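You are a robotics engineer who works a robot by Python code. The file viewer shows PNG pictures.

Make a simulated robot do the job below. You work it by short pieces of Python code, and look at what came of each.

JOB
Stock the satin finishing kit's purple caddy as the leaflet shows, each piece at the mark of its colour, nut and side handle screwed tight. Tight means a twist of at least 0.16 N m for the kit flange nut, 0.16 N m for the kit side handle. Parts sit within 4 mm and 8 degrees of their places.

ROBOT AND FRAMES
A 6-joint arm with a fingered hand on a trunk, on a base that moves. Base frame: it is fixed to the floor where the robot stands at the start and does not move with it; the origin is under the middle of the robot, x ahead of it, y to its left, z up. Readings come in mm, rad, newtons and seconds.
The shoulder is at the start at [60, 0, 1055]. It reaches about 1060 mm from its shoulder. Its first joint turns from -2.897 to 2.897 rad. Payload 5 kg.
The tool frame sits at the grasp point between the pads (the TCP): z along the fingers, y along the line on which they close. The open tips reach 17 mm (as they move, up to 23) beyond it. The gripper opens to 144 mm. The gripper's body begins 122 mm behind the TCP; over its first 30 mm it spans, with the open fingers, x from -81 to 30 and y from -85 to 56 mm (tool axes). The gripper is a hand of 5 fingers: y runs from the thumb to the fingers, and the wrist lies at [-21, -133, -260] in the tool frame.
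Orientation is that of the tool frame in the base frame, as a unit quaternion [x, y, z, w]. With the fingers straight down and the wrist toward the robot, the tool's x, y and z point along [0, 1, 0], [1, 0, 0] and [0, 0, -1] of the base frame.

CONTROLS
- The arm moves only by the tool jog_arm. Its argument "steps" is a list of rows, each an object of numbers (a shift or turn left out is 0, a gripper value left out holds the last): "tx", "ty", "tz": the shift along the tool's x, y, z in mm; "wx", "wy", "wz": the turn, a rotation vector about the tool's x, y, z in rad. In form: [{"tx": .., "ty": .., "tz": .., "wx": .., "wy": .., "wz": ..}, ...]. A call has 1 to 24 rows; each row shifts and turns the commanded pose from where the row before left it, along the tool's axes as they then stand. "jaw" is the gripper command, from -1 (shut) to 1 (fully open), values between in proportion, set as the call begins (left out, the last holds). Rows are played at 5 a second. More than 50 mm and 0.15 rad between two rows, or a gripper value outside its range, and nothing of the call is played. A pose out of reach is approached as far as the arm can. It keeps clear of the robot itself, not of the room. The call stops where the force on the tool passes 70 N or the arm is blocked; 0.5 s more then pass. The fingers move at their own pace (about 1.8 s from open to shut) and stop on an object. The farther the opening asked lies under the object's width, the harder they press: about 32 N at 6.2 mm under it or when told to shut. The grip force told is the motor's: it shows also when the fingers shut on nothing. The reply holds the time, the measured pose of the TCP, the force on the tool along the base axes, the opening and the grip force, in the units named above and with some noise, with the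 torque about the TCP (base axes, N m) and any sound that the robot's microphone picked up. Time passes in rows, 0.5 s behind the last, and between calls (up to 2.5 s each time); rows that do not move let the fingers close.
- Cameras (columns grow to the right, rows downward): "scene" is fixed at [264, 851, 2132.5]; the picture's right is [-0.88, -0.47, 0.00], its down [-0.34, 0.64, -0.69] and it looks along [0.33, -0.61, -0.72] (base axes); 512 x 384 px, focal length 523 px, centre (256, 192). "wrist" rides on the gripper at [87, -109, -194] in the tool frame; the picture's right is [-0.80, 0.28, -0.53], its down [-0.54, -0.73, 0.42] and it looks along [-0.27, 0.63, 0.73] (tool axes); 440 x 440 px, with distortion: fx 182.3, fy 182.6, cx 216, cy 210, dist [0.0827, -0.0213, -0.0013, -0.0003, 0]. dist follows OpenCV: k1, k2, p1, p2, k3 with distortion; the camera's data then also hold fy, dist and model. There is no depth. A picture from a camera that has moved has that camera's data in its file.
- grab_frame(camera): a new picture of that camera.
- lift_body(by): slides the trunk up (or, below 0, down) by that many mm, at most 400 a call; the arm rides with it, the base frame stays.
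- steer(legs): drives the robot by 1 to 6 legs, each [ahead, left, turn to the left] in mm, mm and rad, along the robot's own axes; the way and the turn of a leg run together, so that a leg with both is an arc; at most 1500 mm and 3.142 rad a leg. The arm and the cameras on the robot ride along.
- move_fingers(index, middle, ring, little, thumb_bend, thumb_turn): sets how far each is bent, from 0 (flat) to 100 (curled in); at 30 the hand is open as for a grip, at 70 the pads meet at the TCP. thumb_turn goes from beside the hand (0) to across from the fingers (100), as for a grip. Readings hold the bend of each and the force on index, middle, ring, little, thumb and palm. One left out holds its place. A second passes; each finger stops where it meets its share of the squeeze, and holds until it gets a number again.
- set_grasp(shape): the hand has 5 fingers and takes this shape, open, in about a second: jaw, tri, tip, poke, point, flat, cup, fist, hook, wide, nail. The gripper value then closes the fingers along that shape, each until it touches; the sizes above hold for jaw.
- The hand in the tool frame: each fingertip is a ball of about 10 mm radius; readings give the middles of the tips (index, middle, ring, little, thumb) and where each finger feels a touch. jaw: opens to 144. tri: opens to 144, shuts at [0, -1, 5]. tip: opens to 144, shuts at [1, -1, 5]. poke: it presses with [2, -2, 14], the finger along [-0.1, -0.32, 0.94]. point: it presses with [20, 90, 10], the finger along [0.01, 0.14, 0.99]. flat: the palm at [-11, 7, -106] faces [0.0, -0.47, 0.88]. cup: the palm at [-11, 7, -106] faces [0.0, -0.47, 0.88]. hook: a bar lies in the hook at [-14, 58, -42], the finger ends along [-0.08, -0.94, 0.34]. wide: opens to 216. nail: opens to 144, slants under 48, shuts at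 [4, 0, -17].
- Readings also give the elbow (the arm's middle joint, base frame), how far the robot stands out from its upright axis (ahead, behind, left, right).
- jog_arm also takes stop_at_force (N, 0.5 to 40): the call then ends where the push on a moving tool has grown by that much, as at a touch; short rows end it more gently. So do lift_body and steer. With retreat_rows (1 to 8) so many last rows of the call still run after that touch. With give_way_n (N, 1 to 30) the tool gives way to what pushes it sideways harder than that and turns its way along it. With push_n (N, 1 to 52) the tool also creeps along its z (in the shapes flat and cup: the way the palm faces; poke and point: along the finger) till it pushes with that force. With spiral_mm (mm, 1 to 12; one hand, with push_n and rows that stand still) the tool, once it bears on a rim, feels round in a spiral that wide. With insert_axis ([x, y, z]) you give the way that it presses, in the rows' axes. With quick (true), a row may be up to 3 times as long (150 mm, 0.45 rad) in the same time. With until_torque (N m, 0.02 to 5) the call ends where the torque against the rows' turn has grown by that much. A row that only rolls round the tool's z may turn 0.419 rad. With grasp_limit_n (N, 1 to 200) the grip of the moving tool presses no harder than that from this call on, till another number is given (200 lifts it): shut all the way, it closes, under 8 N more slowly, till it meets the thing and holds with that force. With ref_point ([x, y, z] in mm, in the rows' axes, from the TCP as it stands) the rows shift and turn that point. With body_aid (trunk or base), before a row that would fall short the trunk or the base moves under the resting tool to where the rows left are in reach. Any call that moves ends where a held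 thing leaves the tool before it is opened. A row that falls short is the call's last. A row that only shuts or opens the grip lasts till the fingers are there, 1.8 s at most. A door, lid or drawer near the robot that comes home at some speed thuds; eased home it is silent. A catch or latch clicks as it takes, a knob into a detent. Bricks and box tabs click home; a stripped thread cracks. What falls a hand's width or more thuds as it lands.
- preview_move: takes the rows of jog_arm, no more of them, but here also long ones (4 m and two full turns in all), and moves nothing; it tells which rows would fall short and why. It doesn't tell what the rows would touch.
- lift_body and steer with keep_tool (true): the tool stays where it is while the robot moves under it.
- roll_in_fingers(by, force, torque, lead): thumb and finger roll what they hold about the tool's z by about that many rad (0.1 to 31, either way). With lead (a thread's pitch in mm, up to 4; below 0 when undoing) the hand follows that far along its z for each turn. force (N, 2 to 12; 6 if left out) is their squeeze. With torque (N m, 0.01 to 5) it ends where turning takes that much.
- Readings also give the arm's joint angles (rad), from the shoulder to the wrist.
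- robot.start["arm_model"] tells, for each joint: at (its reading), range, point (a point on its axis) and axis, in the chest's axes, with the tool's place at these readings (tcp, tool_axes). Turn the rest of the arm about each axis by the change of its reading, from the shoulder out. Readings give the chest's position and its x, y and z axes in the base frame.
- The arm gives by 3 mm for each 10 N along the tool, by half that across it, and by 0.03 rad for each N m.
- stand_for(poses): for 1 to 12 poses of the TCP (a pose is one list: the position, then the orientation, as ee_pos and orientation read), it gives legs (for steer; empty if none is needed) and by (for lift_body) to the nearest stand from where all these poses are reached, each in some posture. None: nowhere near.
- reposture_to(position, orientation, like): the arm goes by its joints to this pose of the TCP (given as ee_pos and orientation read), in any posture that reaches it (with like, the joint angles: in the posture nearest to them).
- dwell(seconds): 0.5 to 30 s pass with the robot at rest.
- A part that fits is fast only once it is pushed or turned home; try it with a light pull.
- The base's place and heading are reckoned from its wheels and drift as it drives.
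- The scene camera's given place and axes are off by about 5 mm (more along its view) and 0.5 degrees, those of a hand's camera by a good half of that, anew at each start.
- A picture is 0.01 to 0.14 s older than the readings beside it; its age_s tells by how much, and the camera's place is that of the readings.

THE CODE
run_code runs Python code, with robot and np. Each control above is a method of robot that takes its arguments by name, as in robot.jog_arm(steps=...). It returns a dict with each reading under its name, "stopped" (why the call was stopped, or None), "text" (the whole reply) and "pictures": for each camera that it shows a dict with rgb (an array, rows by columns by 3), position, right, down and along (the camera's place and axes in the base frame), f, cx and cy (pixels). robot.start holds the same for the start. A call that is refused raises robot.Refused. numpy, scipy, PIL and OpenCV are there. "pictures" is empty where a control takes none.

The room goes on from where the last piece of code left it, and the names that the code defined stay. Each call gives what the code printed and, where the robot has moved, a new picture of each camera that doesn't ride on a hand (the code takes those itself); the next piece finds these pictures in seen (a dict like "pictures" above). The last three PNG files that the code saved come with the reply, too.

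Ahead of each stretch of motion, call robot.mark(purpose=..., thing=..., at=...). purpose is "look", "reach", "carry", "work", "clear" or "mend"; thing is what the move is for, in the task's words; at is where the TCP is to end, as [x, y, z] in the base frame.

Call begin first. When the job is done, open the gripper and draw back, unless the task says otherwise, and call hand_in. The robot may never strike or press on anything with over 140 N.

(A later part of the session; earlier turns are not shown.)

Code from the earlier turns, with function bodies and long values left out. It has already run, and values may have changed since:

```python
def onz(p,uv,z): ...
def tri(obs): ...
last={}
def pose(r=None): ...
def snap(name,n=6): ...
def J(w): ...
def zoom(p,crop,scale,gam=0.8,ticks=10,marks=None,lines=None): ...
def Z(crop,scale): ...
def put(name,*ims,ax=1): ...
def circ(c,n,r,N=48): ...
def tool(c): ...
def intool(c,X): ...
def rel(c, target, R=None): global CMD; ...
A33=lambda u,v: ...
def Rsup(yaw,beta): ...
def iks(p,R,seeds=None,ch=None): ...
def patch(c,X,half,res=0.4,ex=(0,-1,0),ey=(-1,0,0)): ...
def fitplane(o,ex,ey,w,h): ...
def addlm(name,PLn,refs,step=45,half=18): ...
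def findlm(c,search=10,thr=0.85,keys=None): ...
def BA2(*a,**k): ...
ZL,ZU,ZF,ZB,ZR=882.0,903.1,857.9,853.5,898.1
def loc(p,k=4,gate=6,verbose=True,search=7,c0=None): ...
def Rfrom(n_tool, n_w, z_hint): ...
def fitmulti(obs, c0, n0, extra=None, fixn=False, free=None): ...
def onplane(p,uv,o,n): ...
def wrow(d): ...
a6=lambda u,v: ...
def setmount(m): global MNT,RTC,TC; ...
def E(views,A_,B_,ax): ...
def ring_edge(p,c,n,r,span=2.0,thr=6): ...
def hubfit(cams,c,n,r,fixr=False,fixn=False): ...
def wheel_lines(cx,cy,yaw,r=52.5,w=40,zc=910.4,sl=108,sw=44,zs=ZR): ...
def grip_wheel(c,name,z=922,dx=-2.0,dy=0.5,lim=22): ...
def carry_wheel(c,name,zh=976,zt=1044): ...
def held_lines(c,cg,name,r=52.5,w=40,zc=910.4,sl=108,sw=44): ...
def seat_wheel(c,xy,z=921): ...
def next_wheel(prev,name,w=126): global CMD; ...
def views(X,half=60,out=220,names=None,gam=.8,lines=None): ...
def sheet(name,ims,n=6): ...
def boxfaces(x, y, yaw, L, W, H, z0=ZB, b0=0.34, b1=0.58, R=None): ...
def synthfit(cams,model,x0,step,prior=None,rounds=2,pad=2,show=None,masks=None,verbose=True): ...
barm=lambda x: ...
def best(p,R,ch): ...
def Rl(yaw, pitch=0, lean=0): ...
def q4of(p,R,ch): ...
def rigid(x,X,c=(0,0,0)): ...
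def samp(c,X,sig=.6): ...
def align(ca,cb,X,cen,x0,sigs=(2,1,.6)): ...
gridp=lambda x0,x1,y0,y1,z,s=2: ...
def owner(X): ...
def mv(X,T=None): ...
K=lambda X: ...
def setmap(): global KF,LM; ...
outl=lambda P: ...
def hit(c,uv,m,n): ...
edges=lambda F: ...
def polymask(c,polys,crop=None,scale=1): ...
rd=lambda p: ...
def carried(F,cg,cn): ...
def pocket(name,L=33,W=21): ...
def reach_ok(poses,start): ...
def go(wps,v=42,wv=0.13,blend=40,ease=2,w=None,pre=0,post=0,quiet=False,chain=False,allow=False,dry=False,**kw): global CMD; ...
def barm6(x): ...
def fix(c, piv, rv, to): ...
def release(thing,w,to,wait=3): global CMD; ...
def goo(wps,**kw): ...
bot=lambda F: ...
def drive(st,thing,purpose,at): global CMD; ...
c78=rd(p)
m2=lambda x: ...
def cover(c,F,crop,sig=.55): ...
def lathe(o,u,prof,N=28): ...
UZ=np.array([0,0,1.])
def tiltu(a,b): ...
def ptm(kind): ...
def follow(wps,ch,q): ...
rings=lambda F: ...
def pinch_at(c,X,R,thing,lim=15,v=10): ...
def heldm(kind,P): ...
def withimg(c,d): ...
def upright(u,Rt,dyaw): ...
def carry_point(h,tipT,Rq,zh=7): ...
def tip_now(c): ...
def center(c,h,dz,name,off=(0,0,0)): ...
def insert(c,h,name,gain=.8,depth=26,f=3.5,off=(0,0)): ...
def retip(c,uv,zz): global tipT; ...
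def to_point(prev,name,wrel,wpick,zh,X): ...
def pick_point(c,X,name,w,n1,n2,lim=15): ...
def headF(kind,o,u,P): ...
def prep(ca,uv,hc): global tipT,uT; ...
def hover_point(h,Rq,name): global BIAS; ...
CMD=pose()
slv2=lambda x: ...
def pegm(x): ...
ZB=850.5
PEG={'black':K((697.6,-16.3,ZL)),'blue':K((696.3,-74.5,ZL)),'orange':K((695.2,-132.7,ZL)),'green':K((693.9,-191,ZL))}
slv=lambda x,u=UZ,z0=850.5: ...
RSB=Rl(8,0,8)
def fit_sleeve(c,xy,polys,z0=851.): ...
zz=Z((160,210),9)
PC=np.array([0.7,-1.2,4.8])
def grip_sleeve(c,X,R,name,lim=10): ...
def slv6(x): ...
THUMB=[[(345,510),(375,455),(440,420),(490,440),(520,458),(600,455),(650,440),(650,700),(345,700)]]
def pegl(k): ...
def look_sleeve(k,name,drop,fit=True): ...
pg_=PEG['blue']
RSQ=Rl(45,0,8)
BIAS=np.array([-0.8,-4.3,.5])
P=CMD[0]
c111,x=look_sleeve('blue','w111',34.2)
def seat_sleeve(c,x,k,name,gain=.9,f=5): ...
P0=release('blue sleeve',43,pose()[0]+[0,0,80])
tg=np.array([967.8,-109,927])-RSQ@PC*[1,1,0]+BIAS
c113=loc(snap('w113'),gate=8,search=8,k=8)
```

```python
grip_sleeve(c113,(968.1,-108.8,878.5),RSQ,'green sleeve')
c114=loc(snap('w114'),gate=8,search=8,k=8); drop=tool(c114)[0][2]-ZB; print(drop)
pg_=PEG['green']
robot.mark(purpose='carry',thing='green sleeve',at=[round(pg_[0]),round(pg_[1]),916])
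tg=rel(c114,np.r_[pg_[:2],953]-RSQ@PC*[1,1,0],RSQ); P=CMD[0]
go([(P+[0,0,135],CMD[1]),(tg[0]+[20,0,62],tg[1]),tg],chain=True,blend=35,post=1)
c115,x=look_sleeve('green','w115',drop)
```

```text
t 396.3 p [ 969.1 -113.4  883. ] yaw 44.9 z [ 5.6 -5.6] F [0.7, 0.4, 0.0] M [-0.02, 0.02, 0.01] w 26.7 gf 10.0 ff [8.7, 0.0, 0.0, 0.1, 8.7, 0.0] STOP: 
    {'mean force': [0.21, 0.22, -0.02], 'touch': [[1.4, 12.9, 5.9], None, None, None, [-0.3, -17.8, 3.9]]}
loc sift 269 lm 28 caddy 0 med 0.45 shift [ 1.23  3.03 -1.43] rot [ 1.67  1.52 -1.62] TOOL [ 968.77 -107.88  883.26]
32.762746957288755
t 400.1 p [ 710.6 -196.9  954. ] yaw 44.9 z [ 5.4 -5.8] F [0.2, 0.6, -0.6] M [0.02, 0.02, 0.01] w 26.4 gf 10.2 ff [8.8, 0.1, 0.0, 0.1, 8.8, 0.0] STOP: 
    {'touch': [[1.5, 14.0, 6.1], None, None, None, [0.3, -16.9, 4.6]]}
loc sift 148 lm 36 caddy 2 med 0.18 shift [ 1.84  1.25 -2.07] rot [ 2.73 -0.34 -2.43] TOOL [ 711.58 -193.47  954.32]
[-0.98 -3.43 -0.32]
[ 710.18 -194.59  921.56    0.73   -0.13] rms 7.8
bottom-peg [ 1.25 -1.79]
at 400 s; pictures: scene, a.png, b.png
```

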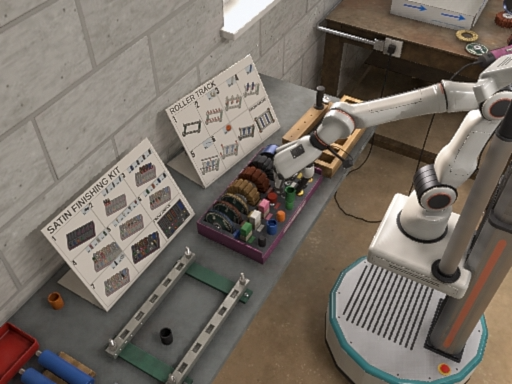

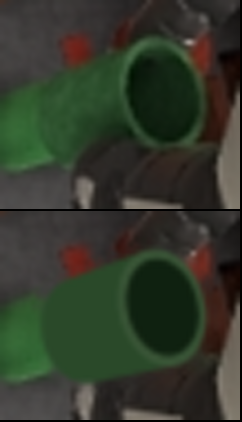

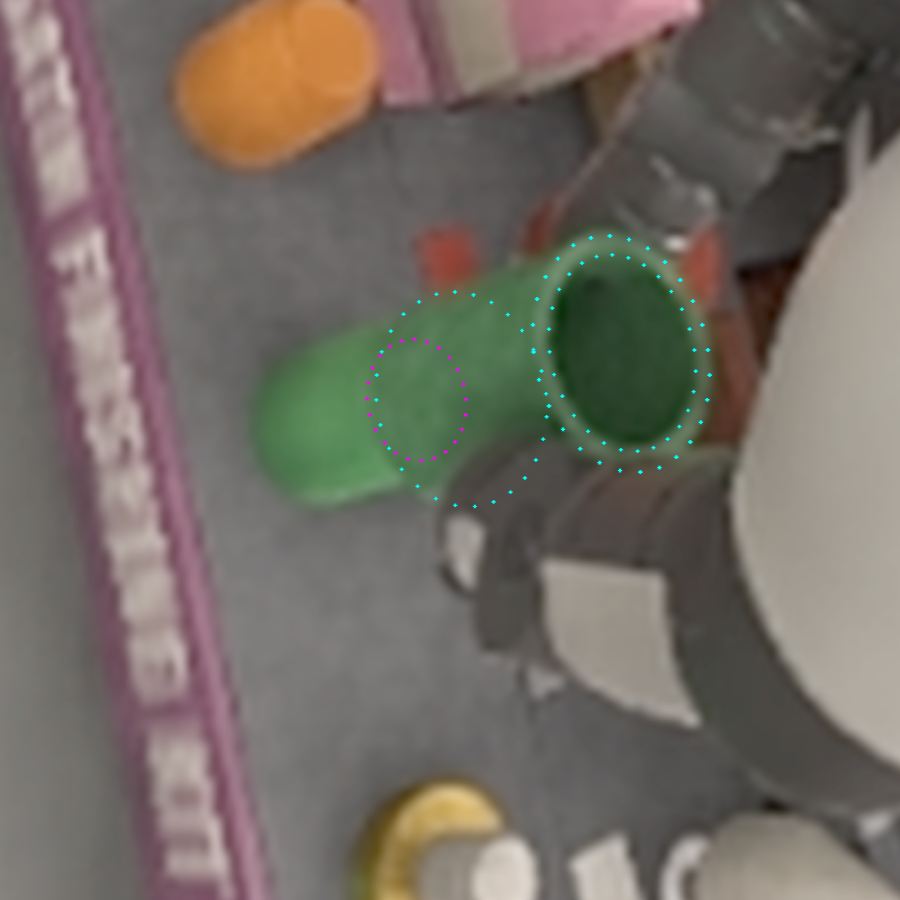

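```python
c116=seat_sleeve(c115,x,'green','w116',gain=.9)
put('a.png',zoom(c116,(0,0,440,440),2))
```

```text
t 403.2 p [ 708.8 -194.8  917.7] yaw 44.9 z [ 5.5 -6.4] F [0.3, 1.6, 1.3] M [0.01, 0.0, 0.0] w 26.0 gf 9.8 ff [9.5, 0.0, 0.0, 0.0, 8.9, 0.0] STOP: stopped in row 8: the force on the tool changed by as much as was asked; the commanded pos
    {'touch': [[0.7, 13.9, 6.2], None, None, None, [0.9, -17.4, 4.4]]}
loc sift 149 lm 32 caddy 1 med 0.18 shift [ 2.05  0.57 -0.26] rot [ 3.68 -0.81 -0.65] TOOL [ 710.58 -191.62  916.83]
bottom [ 0.31 -0.27  2.08]
at 403 s; pictures: scene, b.png, a.png
```

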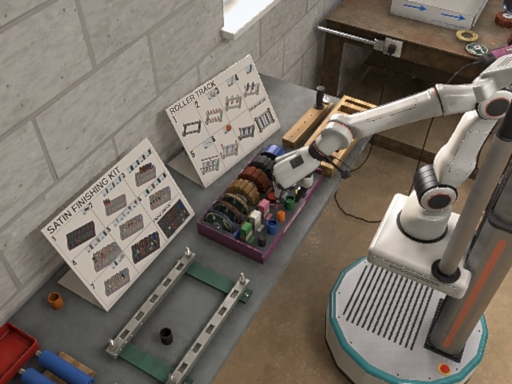

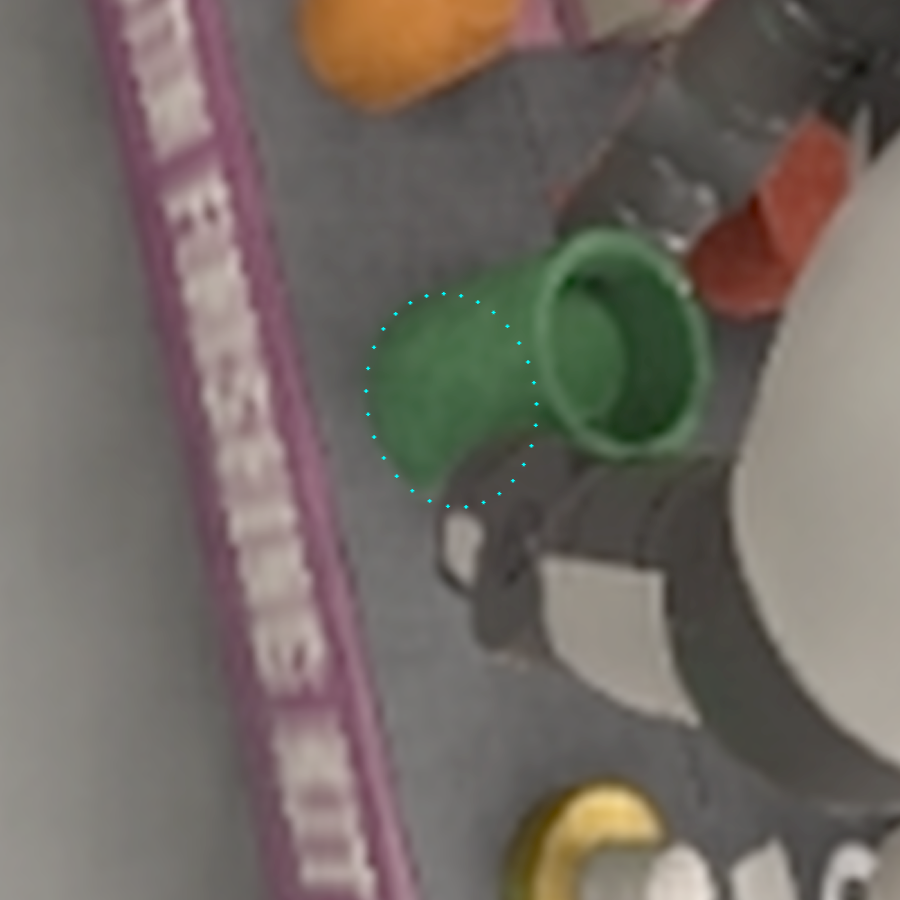

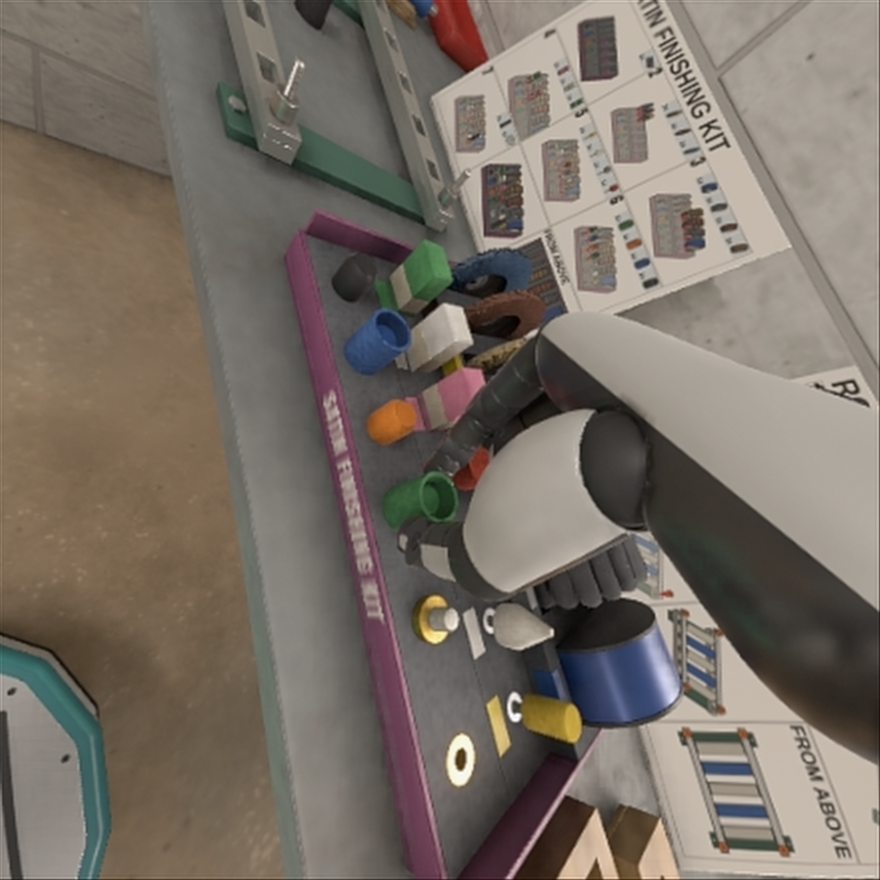

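```python
P0=release('green sleeve',43,pose()[0]+[0,0,80])
goo([(P0[0]+[0,0,40],P0[1]),(P0[0]+[25,-20,80],P0[1])],blend=20,v=30)
assert pose()[0][2]>990
drive((255,200),'black sleeve','reach',[800,365,927])
tg=np.array([799.6,365.1,927])-RSQ@PC*[1,1,0]+BIAS
go([(tg+[-10,10,50],RSQ),(tg,RSQ)],blend=30,v=30)
c117=rd(snap('w117')); print(tool(c117)[0])
put('a.png',zoom(c117,(0,0,440,440),2))
put('b.png',zoom(c117,(160,210,260,310),9,gam=.6,lines=rings(slv([799.6,365.1,16,13.3,37.5],z0=851))))
```

```text
t 406.5 p [ 734.4 -216.6  997.5] yaw 44.9 z [ 5.2 -6.5] F [0.0, -0.1, 0.2] M [0.05, 0.02, 0.01] w 42.3 gf 0.1 ff [0.0, 0.0, 0.0, 0.1, 0.1, 0.1] STOP: 
t 410.1 p [734.5 413.  997.9] yaw 44.8 z [ 5.4 -6.4] F [0.0, 0.2, 0.9] M [0.01, 0.05, -0.03] w 42.3 gf 0.2 ff [0.0, 0.0, 0.0, 0.0, 0.0, 0.0] STOP: 
   tips [[0.8, 31.3, 5.6], [-11.8, -5.5, -66.7], [-34.9, -9.8, -79.2], [-51.3, -11.9, -87.8], [0.1, -32.2, 3.9]] bend [57.0, 93.0, 95.0, 96.0, 58.0, 100.0] q [-0.401, -0.302, 0.0, 2.075, -0.054, 0.862, -0.754] base [255.4, 206.3, -0.011] chest [254.6, 203.9, 955.0]
t 411.8 p [798.6 362.1 927.9] yaw 44.8 z [ 5.4 -6. ] F [0.7, 0.3, 0.1] M [-0.02, 0.01, 0.03] w 42.3 gf 0.0 ff [0.1, 0.0, 0.1, 0.0, 0.0, 0.0] STOP: 
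[798.31 362.78 927.57]
at 412 s; pictures: scene, a.png, b.png
```

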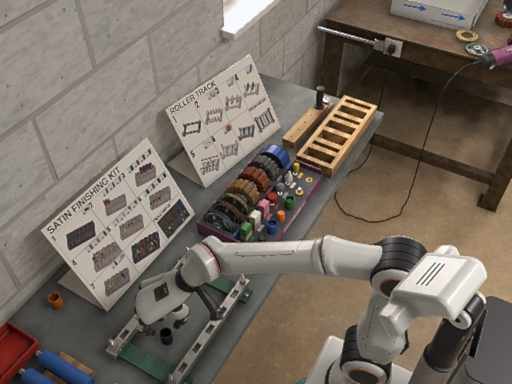

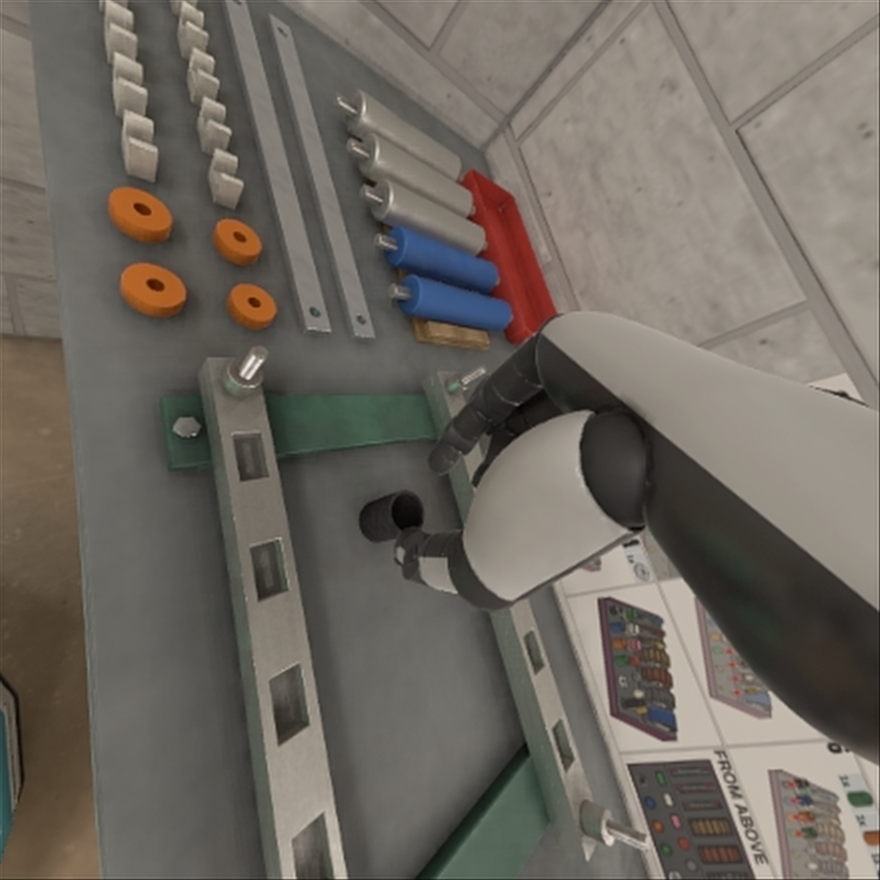

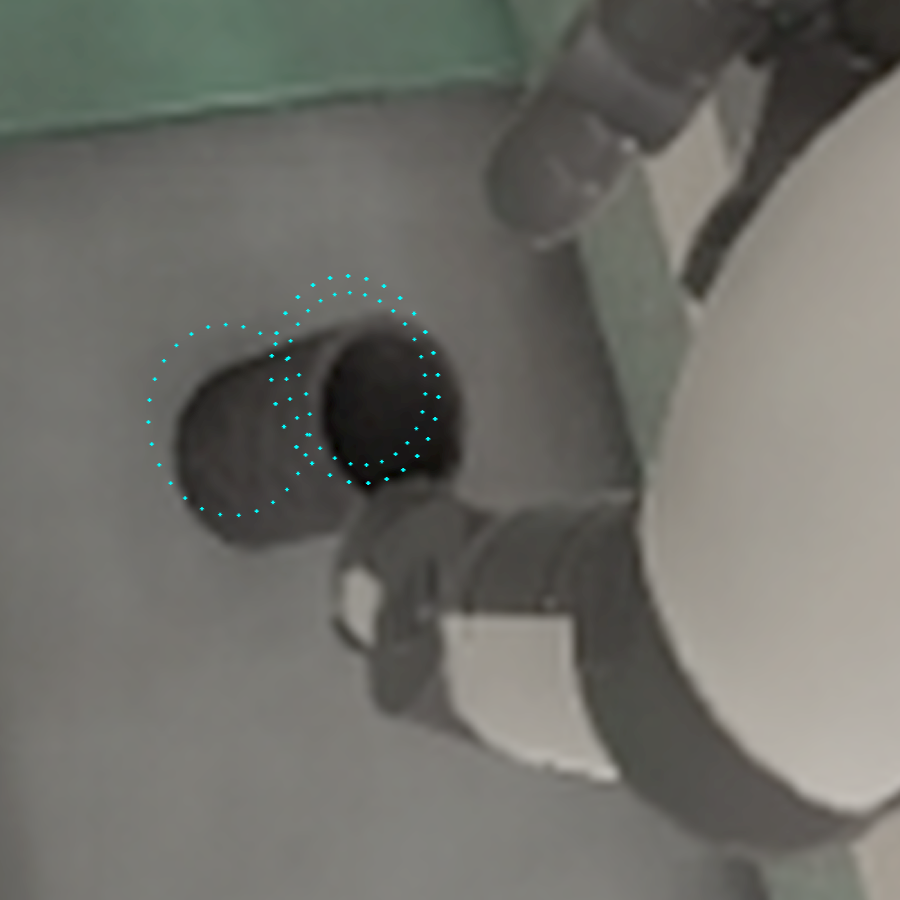

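```python
g=onz(c117,zz(383,411),888.5); print(g)
x=fit_sleeve(c117,g[:2],[[(320,580),(345,510),(390,478),(450,480),(500,505),(650,490),(650,700),(320,700)]])
assert np.linalg.norm(x[:2]-g[:2])<2
grip_sleeve(c117,((x[0]+g[0])/2,(x[1]+g[1])/2,879),RSQ,'black sleeve')
c118=rd(snap('w118')); drop=tool(c118)[0][2]-851; print(drop)
pg_=PEG['black']
robot.mark(purpose='carry',thing='black sleeve',at=[round(pg_[0]),round(pg_[1]),916])
BIAS=np.array([-1.5,-6,.5])
tg=np.r_[pg_[:2],954]-RSQ@PC*[1,1,0]+BIAS; P=CMD[0]
go([(P+[0,0,100],CMD[1]),(tg+[5,25,30],RSQ),(tg,RSQ)],chain=True,blend=30,post=1)
c119,x=look_sleeve('black','w119',drop)
put('c.png',zoom(c119,(0,0,440,440),2,lines=[np.vstack([circ(PEG[k],UZ,12.2,30) for k in PEG]),np.vstack([pegl(k) for k in PEG])]))
```

```text
[802.55 358.85 888.5 ]
[802.83 358.31  16.    13.3   37.5 ] rms 5.2
t 416.9 p [805.3 358.8 884.3] yaw 44.8 z [ 5.6 -5.9] F [1.2, 0.3, 0.3] M [0.0, 0.02, 0.01] w 29.9 gf 10.2 ff [8.3, 0.0, 0.0, 0.0, 8.3, 0.0] STOP: 
    {'mean force': [-0.04, 0.06, 0.08], 'touch': [[-0.2, 16.8, 4.6], None, None, None, [-0.4, -14.0, 4.8]]}
33.97373422052408
t 420.2 p [714.1 -23.6 956.5] yaw 45.1 z [ 5.6 -5.6] F [-0.3, -0.7, 0.2] M [0.01, -0.02, 0.0] w 29.8 gf 9.7 ff [8.4, 0.0, 0.1, 0.0, 8.4, 0.0] STOP: 
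    {'touch': [[-0.3, 17.8, 5.7], None, None, None, [-0.5, -13.6, 3.6]]}
loc sift 29 lm 7 caddy 0 med 0.23 shift [-1.02  9.37 -0.71] rot [-1.43 -1.62  0.28] TOOL [713.17 -13.24 956.55]
[  0.93 -10.36  -0.05]
[717.2  -11.03 922.57   4.04  -1.26] rms 5.6
bottom-peg [2.45 7.13]
at 420 s; pictures: scene, a.png, b.png, c.png
```

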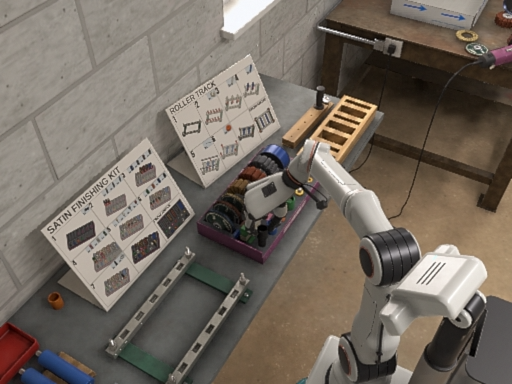

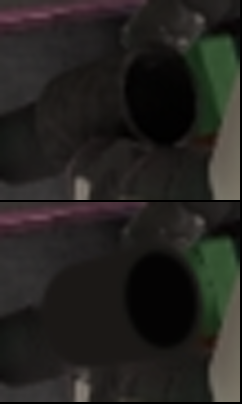

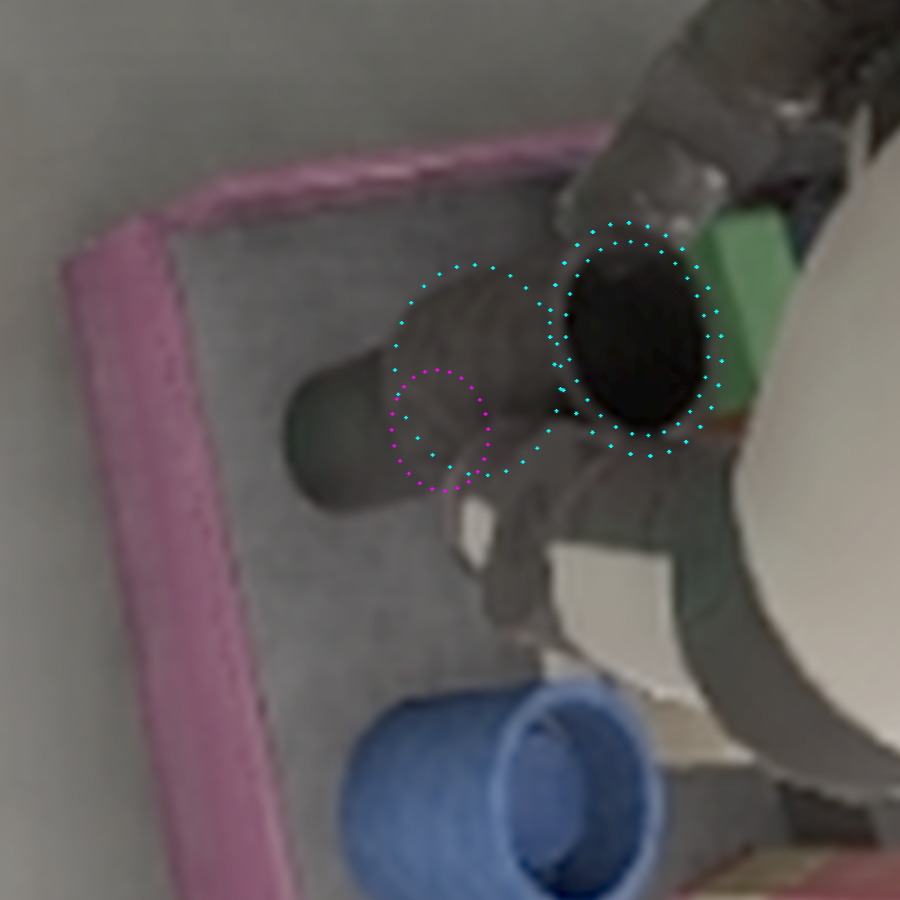

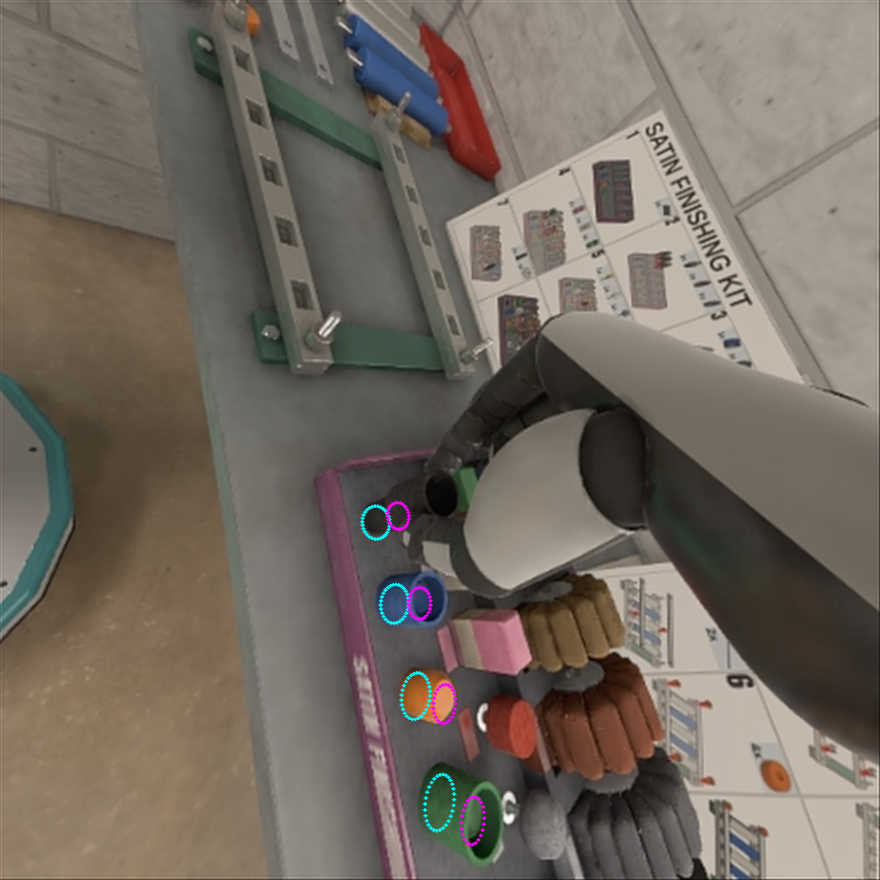

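```python
z=Z((150,210),9); zb=tool(c119)[0][2]-drop
bc=onz(c119,z(466,384),zb); tc=onz(c119,z(636,334),zb+37.5); pb=onz(c119,z(349,437),ZL); print(bc,tc,pb,PEG['black'])
u=(tc-bc)/np.linalg.norm(tc-bc); x=np.r_[bc,-np.degrees(u[1]),np.degrees(u[0])]; print(x)
put('b.png',zoom(c119,(175,228,238,275),16,gam=.5,lines=rings(slv6(x))+[circ(pb,UZ,12.0,30)]))
```

```text
[713.58 -12.73 922.57] [715.87 -13.27 960.07] [717.26 -15.22 882.  ] [714.75 -18.16 882.  ]
[713.58 -12.73 922.57   0.83   3.5 ]
at 420 s; pictures: b.png
```

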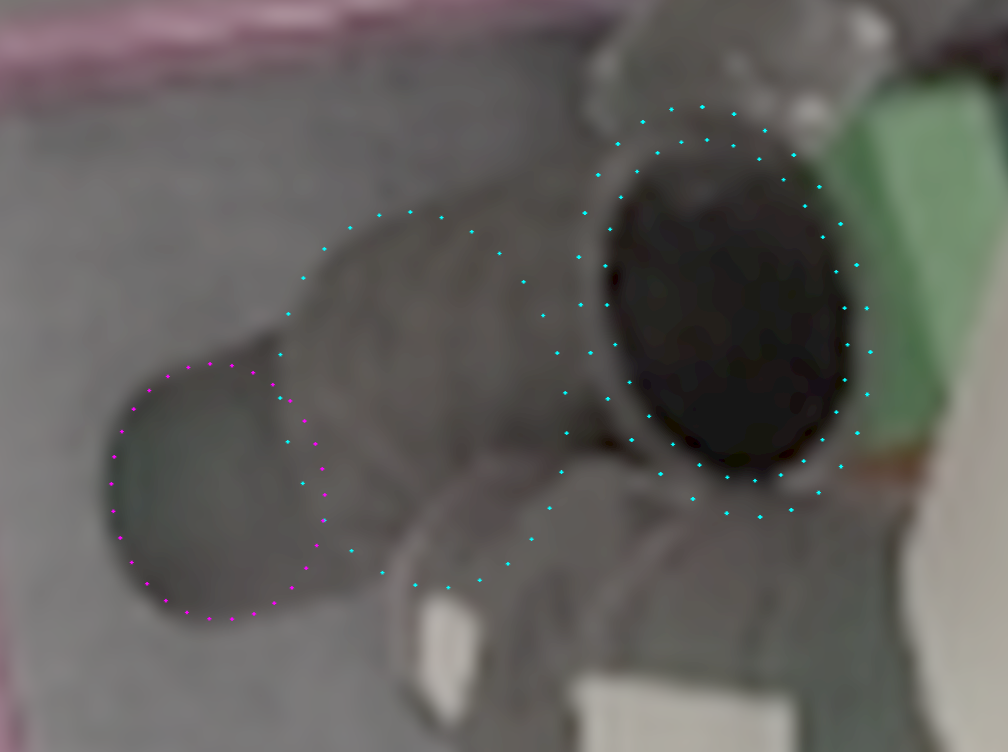

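```python
PEG['black']=np.array([716.8,-15.5,ZL]); x=np.array([713.6,-13.1,zb,0.5,2.0])
c120=seat_sleeve(c119,x,'black','w120',gain=.95)
```

```text
t 423.3 p [715.5 -26.2 918.2] yaw 45.1 z [ 7.3 -6.2] F [0.3, 1.7, 1.5] M [0.0, 0.02, 0.01] w 29.6 gf 9.8 ff [8.8, 0.0, 0.0, 0.0, 9.1, 0.0] STOP: stopped in row 8: the force on the tool changed by as much as was asked; the commanded pos
    {'touch': [[-0.6, 18.1, 4.9], None, None, None, [-0.6, -14.1, 3.7]]}
loc sift 32 lm 7 caddy 0 med 0.13 shift [-1.29  6.65 -0.2 ] rot [ 2.39 -0.46 -2.29] TOOL [714.63 -16.96 916.82]
bottom [-0.53 -1.64  0.88]
at 423 s; pictures: scene, b.png
```

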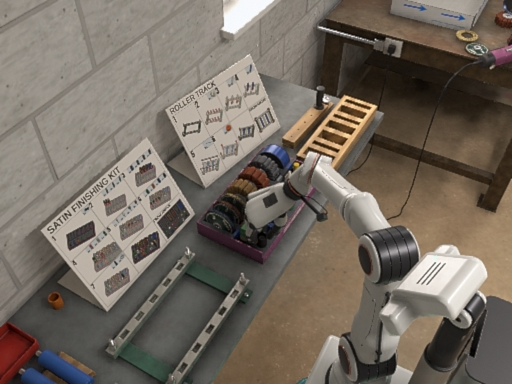

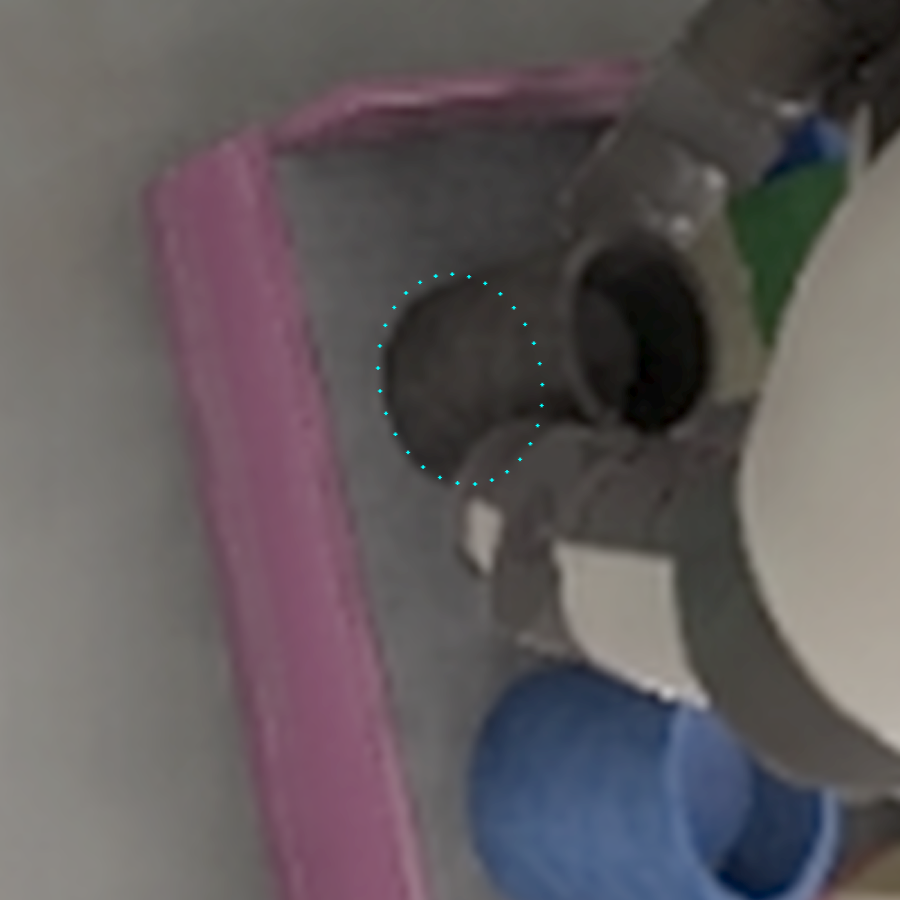

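```python
print('foot',onz(c78,np.array([[425,400],[415,520]])/2,ZB+2),'top corner',tri([(c78,np.array([683,287])/2),(c119,np.array([661,110])/2),(c116,np.array([638,0])/2)][:2]),'bottom corner',onz(c119,np.array([447,220])/2,ZB+2))
print('wall',onz(c78,np.array([[310,305],[400,365],[440,385]])/2,ZB),'tray',onz(c78,np.array([[307,290],[265,395]])/2,ZB+22))
print('orange top',onz(c78,np.array([406,402])/2,888))
RO=Rl(22,0,35); ROq=Rl(32,0,35)
BIAS=np.array([2,-9,.5])
so=np.array([1130.5,419.6,927])-RO@PC*[1,1,0]+BIAS
P0=(pose()[0],pose()[1])
wp=[(P0[0]+[0,0,85],P0[1]),((830,380,1015),Rl(30,0,25)),(so+[-90,45,50],RO),(so,RO)]
go(wp+[(so-[0,0,45],RO)],dry=True)
ch=last['chest position']
print(follow([(so-[0,0,45],RO),(so+[-90,45,60],RO),((830,380,1015),ROq),((760,-100,1010),ROq),((712,-143,990),ROq),((712,-143,916),ROq)],ch,np.array([-.5,.7,0,1,-1,1.3,.6]))[[0,8,16,20,-4,-1]].round(2))
```

```text
foot [[1179.66  366.92  852.5 ]
 [1033.69  367.09  852.5 ]] top corner (array([1142.53,  364.88, 1112.29]), [0.8, 0.5]) bottom corner [1002.2   381.77  852.5 ]
wall [[1212.63  523.77  850.5 ]
 [1209.78  407.84  850.5 ]
 [1218.47  342.18  850.5 ]] tray [[1203.99  535.79  872.5 ]
 [1080.05  537.85  872.5 ]]
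orange top [1130.14  419.97  888.  ]
23 rows every row is in reach
fingertips at the last pose, as now bent (base frame): [[1157.0, 420.0, 878.0], [1117.0, 447.0, 957.0], [1119.0, 434.0, 979.0], [1121.0, 425.0, 994.0], [1114.0, 402.0, 880.0]]
[[-0.41  0.87  0.91 -0.98  0.91 -0.03  0.  ]
 [-0.56  0.12  1.72 -1.04  0.88  0.07  0.02]
 [ 0.09 -0.43  2.23 -0.14  0.56 -1.01  0.  ]
 [ 0.6  -0.32  2.15  0.49  0.74 -1.98  0.  ]
 [ 0.91 -0.2   2.09  0.63  0.93 -2.42  0.01]
 [ 0.96 -0.12  2.21  0.84  0.84 -2.67  0.  ]]
at 423 s; pictures: scene
```

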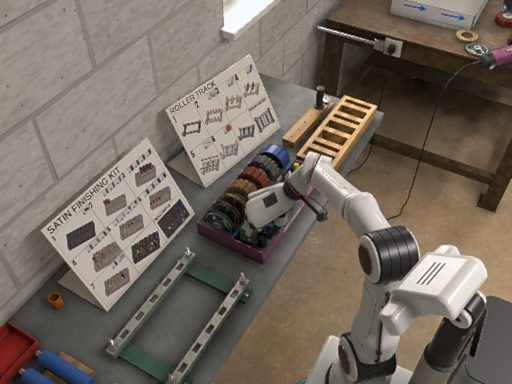

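```python
P0=release('black sleeve',43,pose()[0]+[0,0,80])
robot.mark(purpose='reach',thing='orange sleeve',at=[1132,412,927])
goo([(P0[0]+[0,0,85],P0[1]),((860,380,1015),Rl(30,0,25)),(so+[-80,40,45],RO),(so,RO)],blend=35)
c121=rd(snap('w121')); print(tool(c121)[0])
put('a.png',zoom(c121,(0,0,440,440),2))
put('b.png',zoom(c121,(160,210,260,310),9,gam=.6,lines=rings(slv([1132.5,410.6,16,13.3,37.5],z0=851))))
```

```text
t 430.6 p [1132.5  413.8  926.3] yaw 22.1 z [ 12.6 -30.5] F [0.4, 0.8, 0.7] M [0.01, 0.0, 0.0] w 46.4 gf 0.0 ff [0.0, 0.0, 0.0, 0.1, 0.1, 0.0] STOP: 
[1133.19  415.89  927.37]
at 431 s; pictures: scene, a.png, b.png
```

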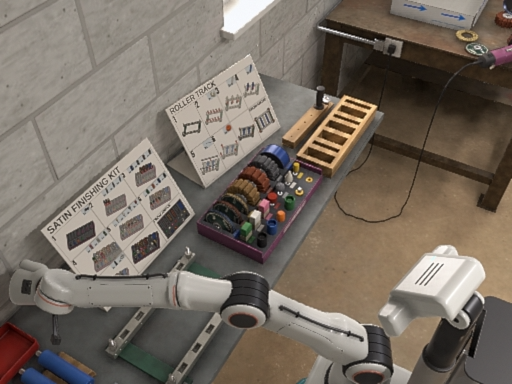

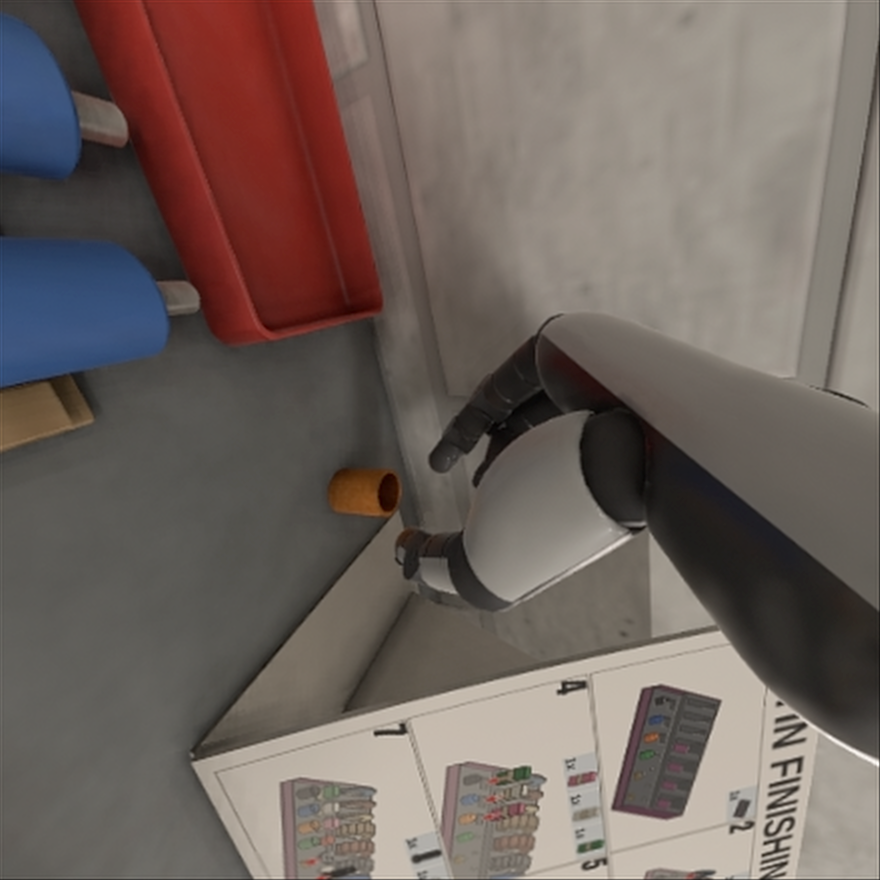

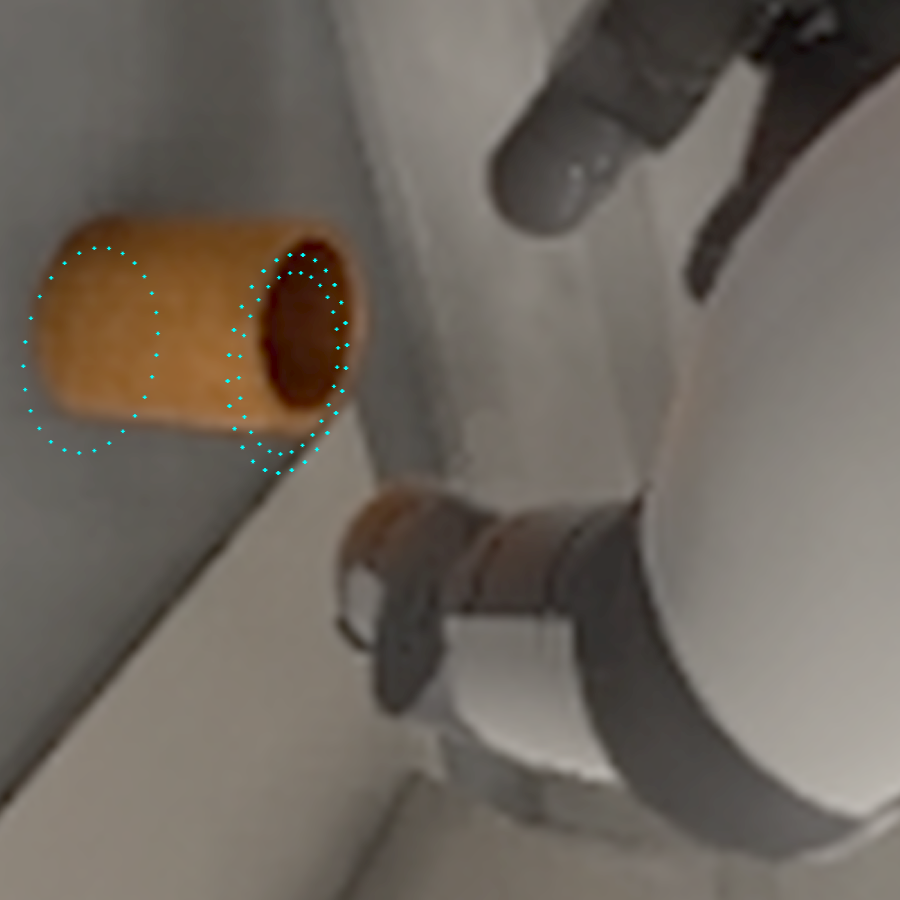

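```python
g=onz(c121,zz(306,324),888.5); print(g)
x=fit_sleeve(c121,g[:2],[[(0,890),(5,895),(0,899)]])
fc=onz(c121,zz(352,403),853); bcn=onz(c121,np.array([193,760])/2,853); print('foot corner',fc,'sleeve-foot',x[:2]-fc[:2],'bottom corner',bcn,'wall',onz(c121,np.array([[375,330],[400,470]])/2,851))
```

```text
[1138.57  413.17  888.5 ]
[1138.8   412.77   16.     13.3    37.5 ] rms 11.6
foot corner [1190.05  357.75  853.  ] sleeve-foot [-51.24  55.02] bottom corner [1001.06  364.93  853.  ] wall [[1231.09  511.54  851.  ]
 [1211.54  385.88  851.  ]]
at 431 s; pictures: a.png
```

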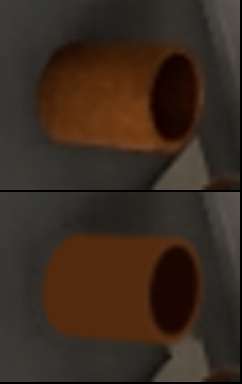

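```python
grip_sleeve(c121,(1137.8,413.5,880),RO,'orange sleeve')
c122=rd(snap('w122')); drop=tool(c122)[0][2]-851.5; print(drop,tool(c122)[0])
put('b.png',zoom(c122,(160,210,260,310),9,gam=.6,lines=rings(slv([1137.8,413.5,16,13.3,37.5],z0=852))))
```

```text
t 434.5 p [1138.9  413.7  884.9] yaw 21.8 z [ 12.3 -30.4] F [-0.4, 0.1, -1.2] M [-0.02, -0.04, 0.02] w 29.1 gf 10.5 ff [5.3, 0.0, 0.1, 0.1, 5.4, 0.0] STOP: 
    {'mean force': [0.14, -0.01, 0.13], 'touch': [[2.1, 16.0, 5.0], None, None, None, [-1.1, -15.8, 4.2]]}
33.56300288462762 [1137.98  414.73  885.06]
at 435 s; pictures: scene, b.png
```

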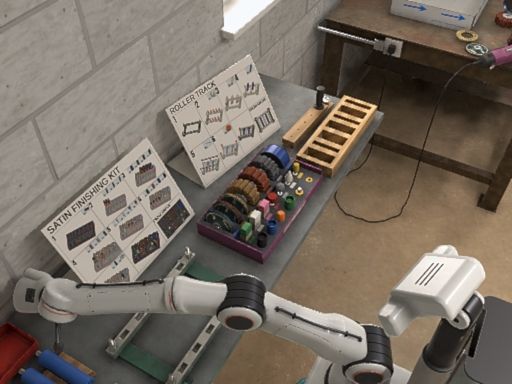

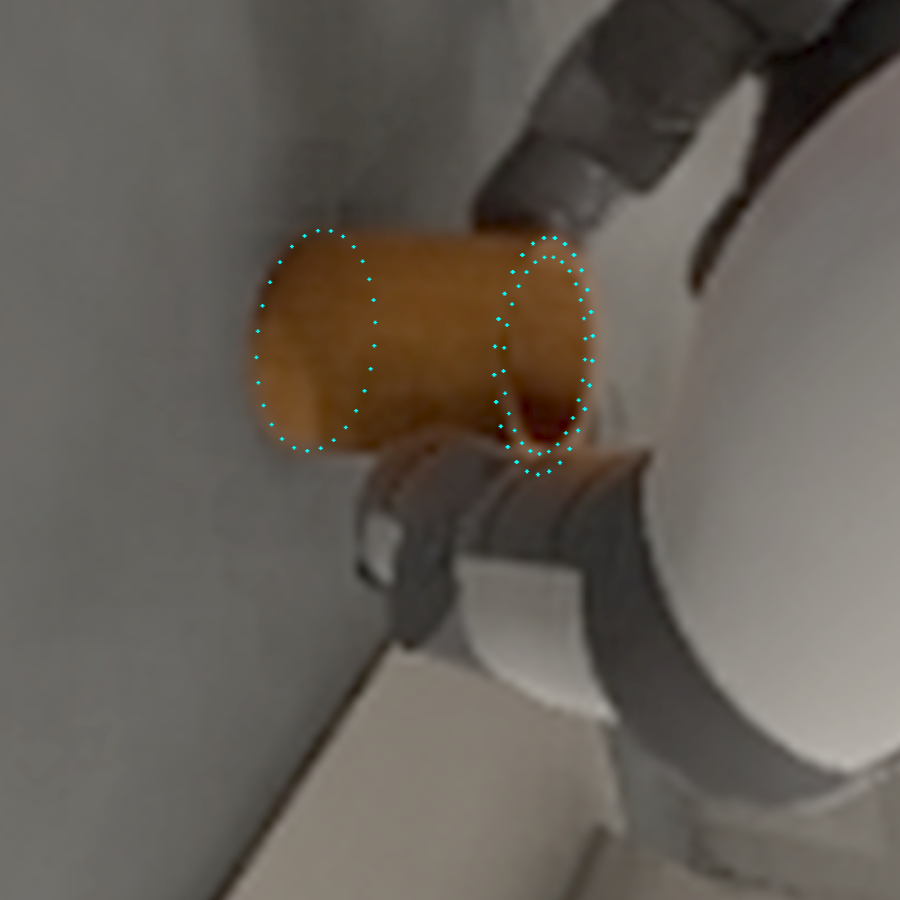

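```python
pg_=PEG['orange']
robot.mark(purpose='carry',thing='orange sleeve',at=[round(pg_[0]),round(pg_[1]),916])
BIAS=np.array([1,-9.5,.5])
tg=np.r_[pg_[:2],955]-ROq@PC*[1,1,0]+BIAS; P=CMD[0]
go([(P+[-10,15,55],CMD[1]),((1030,460,1000),RO),((900,380,1018),ROq),((850,80,1018),ROq),(tg+[25,15,55],ROq),(tg,ROq)],chain=True,blend=40,post=1)
c123,x=look_sleeve('orange','w123',drop)
put('c.png',zoom(c123,(0,0,440,440),2,lines=[np.vstack([circ(PEG[k],UZ,12.2,30) for k in PEG]),np.vstack([pegl(k) for k in PEG])]))
```

```text
t 440.8 p [ 711.6 -140.7  955.3] yaw 31.9 z [ 17.5 -28.1] F [0.3, 1.0, -0.2] M [0.0, 0.01, 0.0] w 27.5 gf 9.9 ff [8.2, 0.0, 0.0, 0.0, 8.2, 0.1] STOP: 
    {'mean force': [-0.1, -0.15, 0.11], 'touch': [[0.7, 16.0, 5.0], None, None, None, [-0.3, -15.4, 5.1]]}
loc sift 233 lm 27 caddy 0 med 0.24 shift [-1.11  6.33  1.11] rot [ 4.63 -1.78 -1.52] TOOL [ 710.21 -131.46  954.74]
[ 1.39 -9.24  0.56]
[ 712.15 -133.12  921.18    0.81   -0.6 ] rms 14.2
bottom-peg [1.22 1.41]
at 441 s; pictures: scene, a.png, b.png, c.png
```

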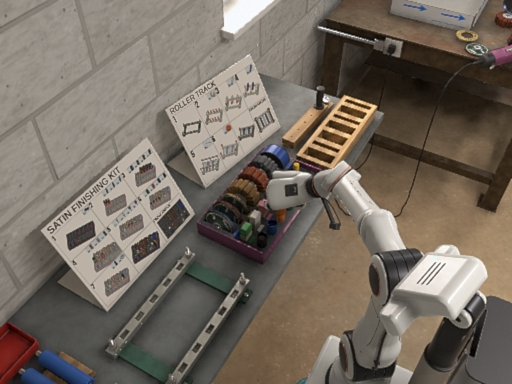

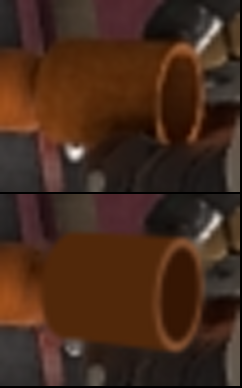

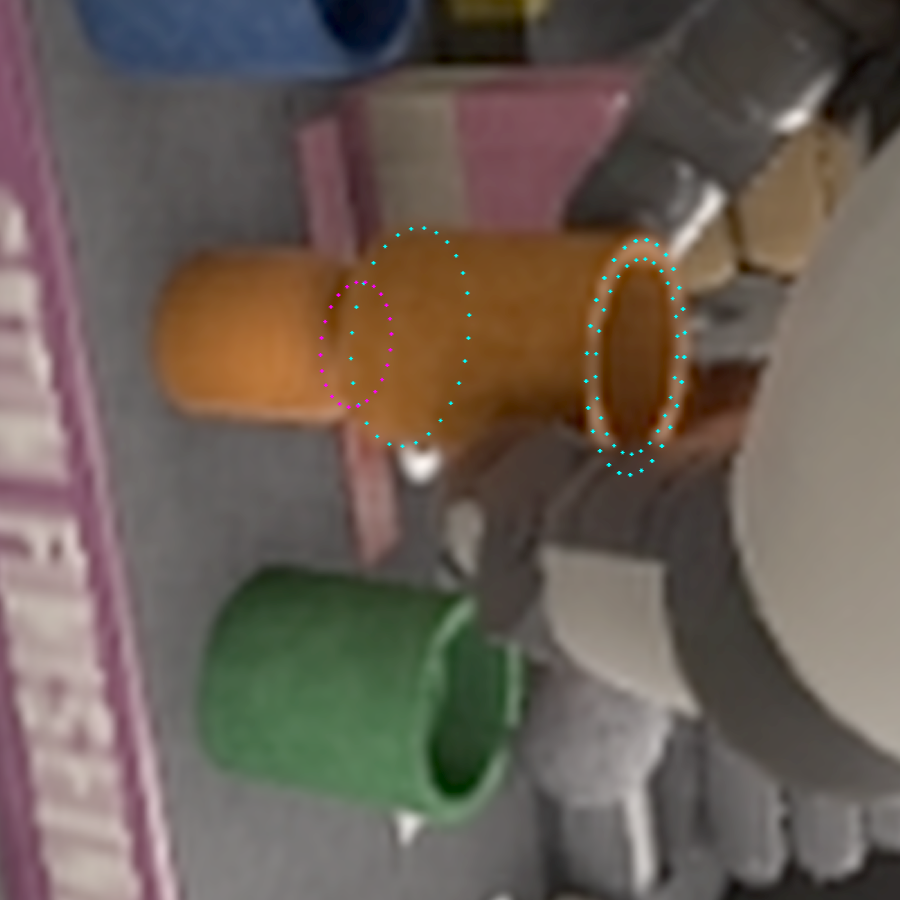

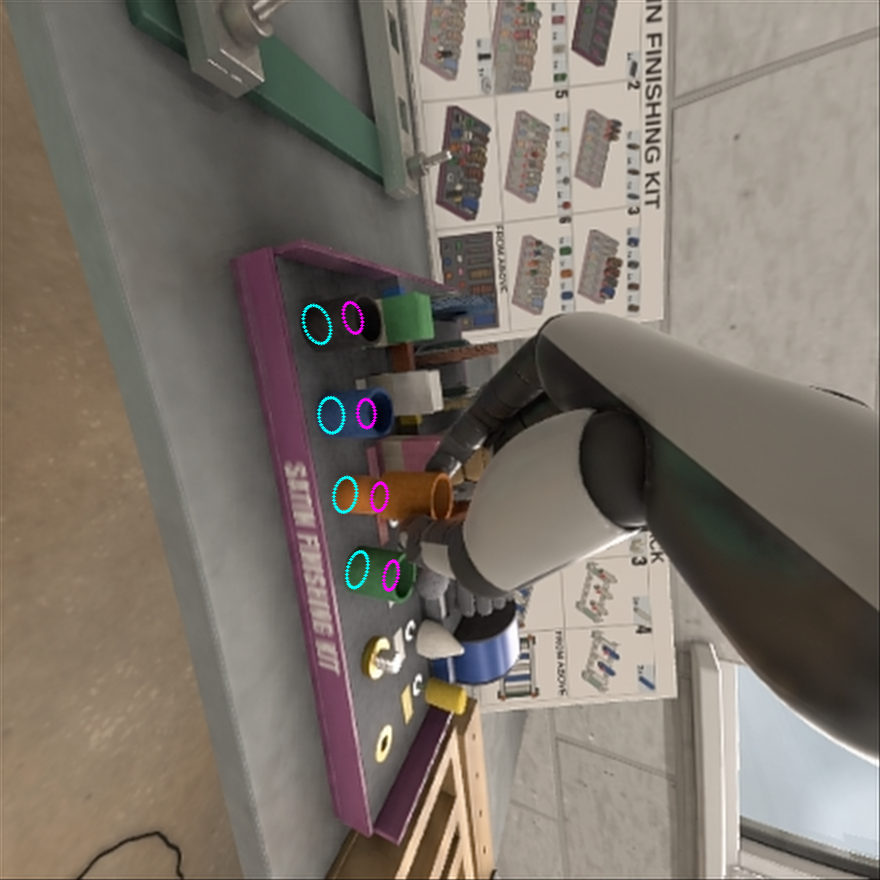

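```python
PEG['orange']=PEG['orange']+[.35,.7,0]; x=np.array([712.0,-133.3,920.3,0.5,0])
c124=seat_sleeve(c123,x,'orange','w124',gain=.9)
```

```text
t 444.0 p [ 711.1 -140.1  917.6] yaw 31.6 z [ 17.5 -28.4] F [-0.8, 0.2, 2.7] M [-0.01, -0.04, -0.02] w 27.7 gf 9.4 ff [9.1, 0.0, 0.1, 0.0, 9.2, 0.0] STOP: stopped in row 8: the force on the tool changed by as much as was asked; the commanded pos
    {'touch': [[1.2, 16.2, 4.8], None, None, None, [-1.2, -16.7, 4.2]]}
loc sift 237 lm 9 caddy 0 med 0.34 shift [-1.79  5.34  0.31] rot [ 6.81 -1.37 -3.42] TOOL [ 709.84 -131.95  917.48]
bottom [ 0.54 -0.2   1.06]
at 444 s; pictures: scene, b.png
```

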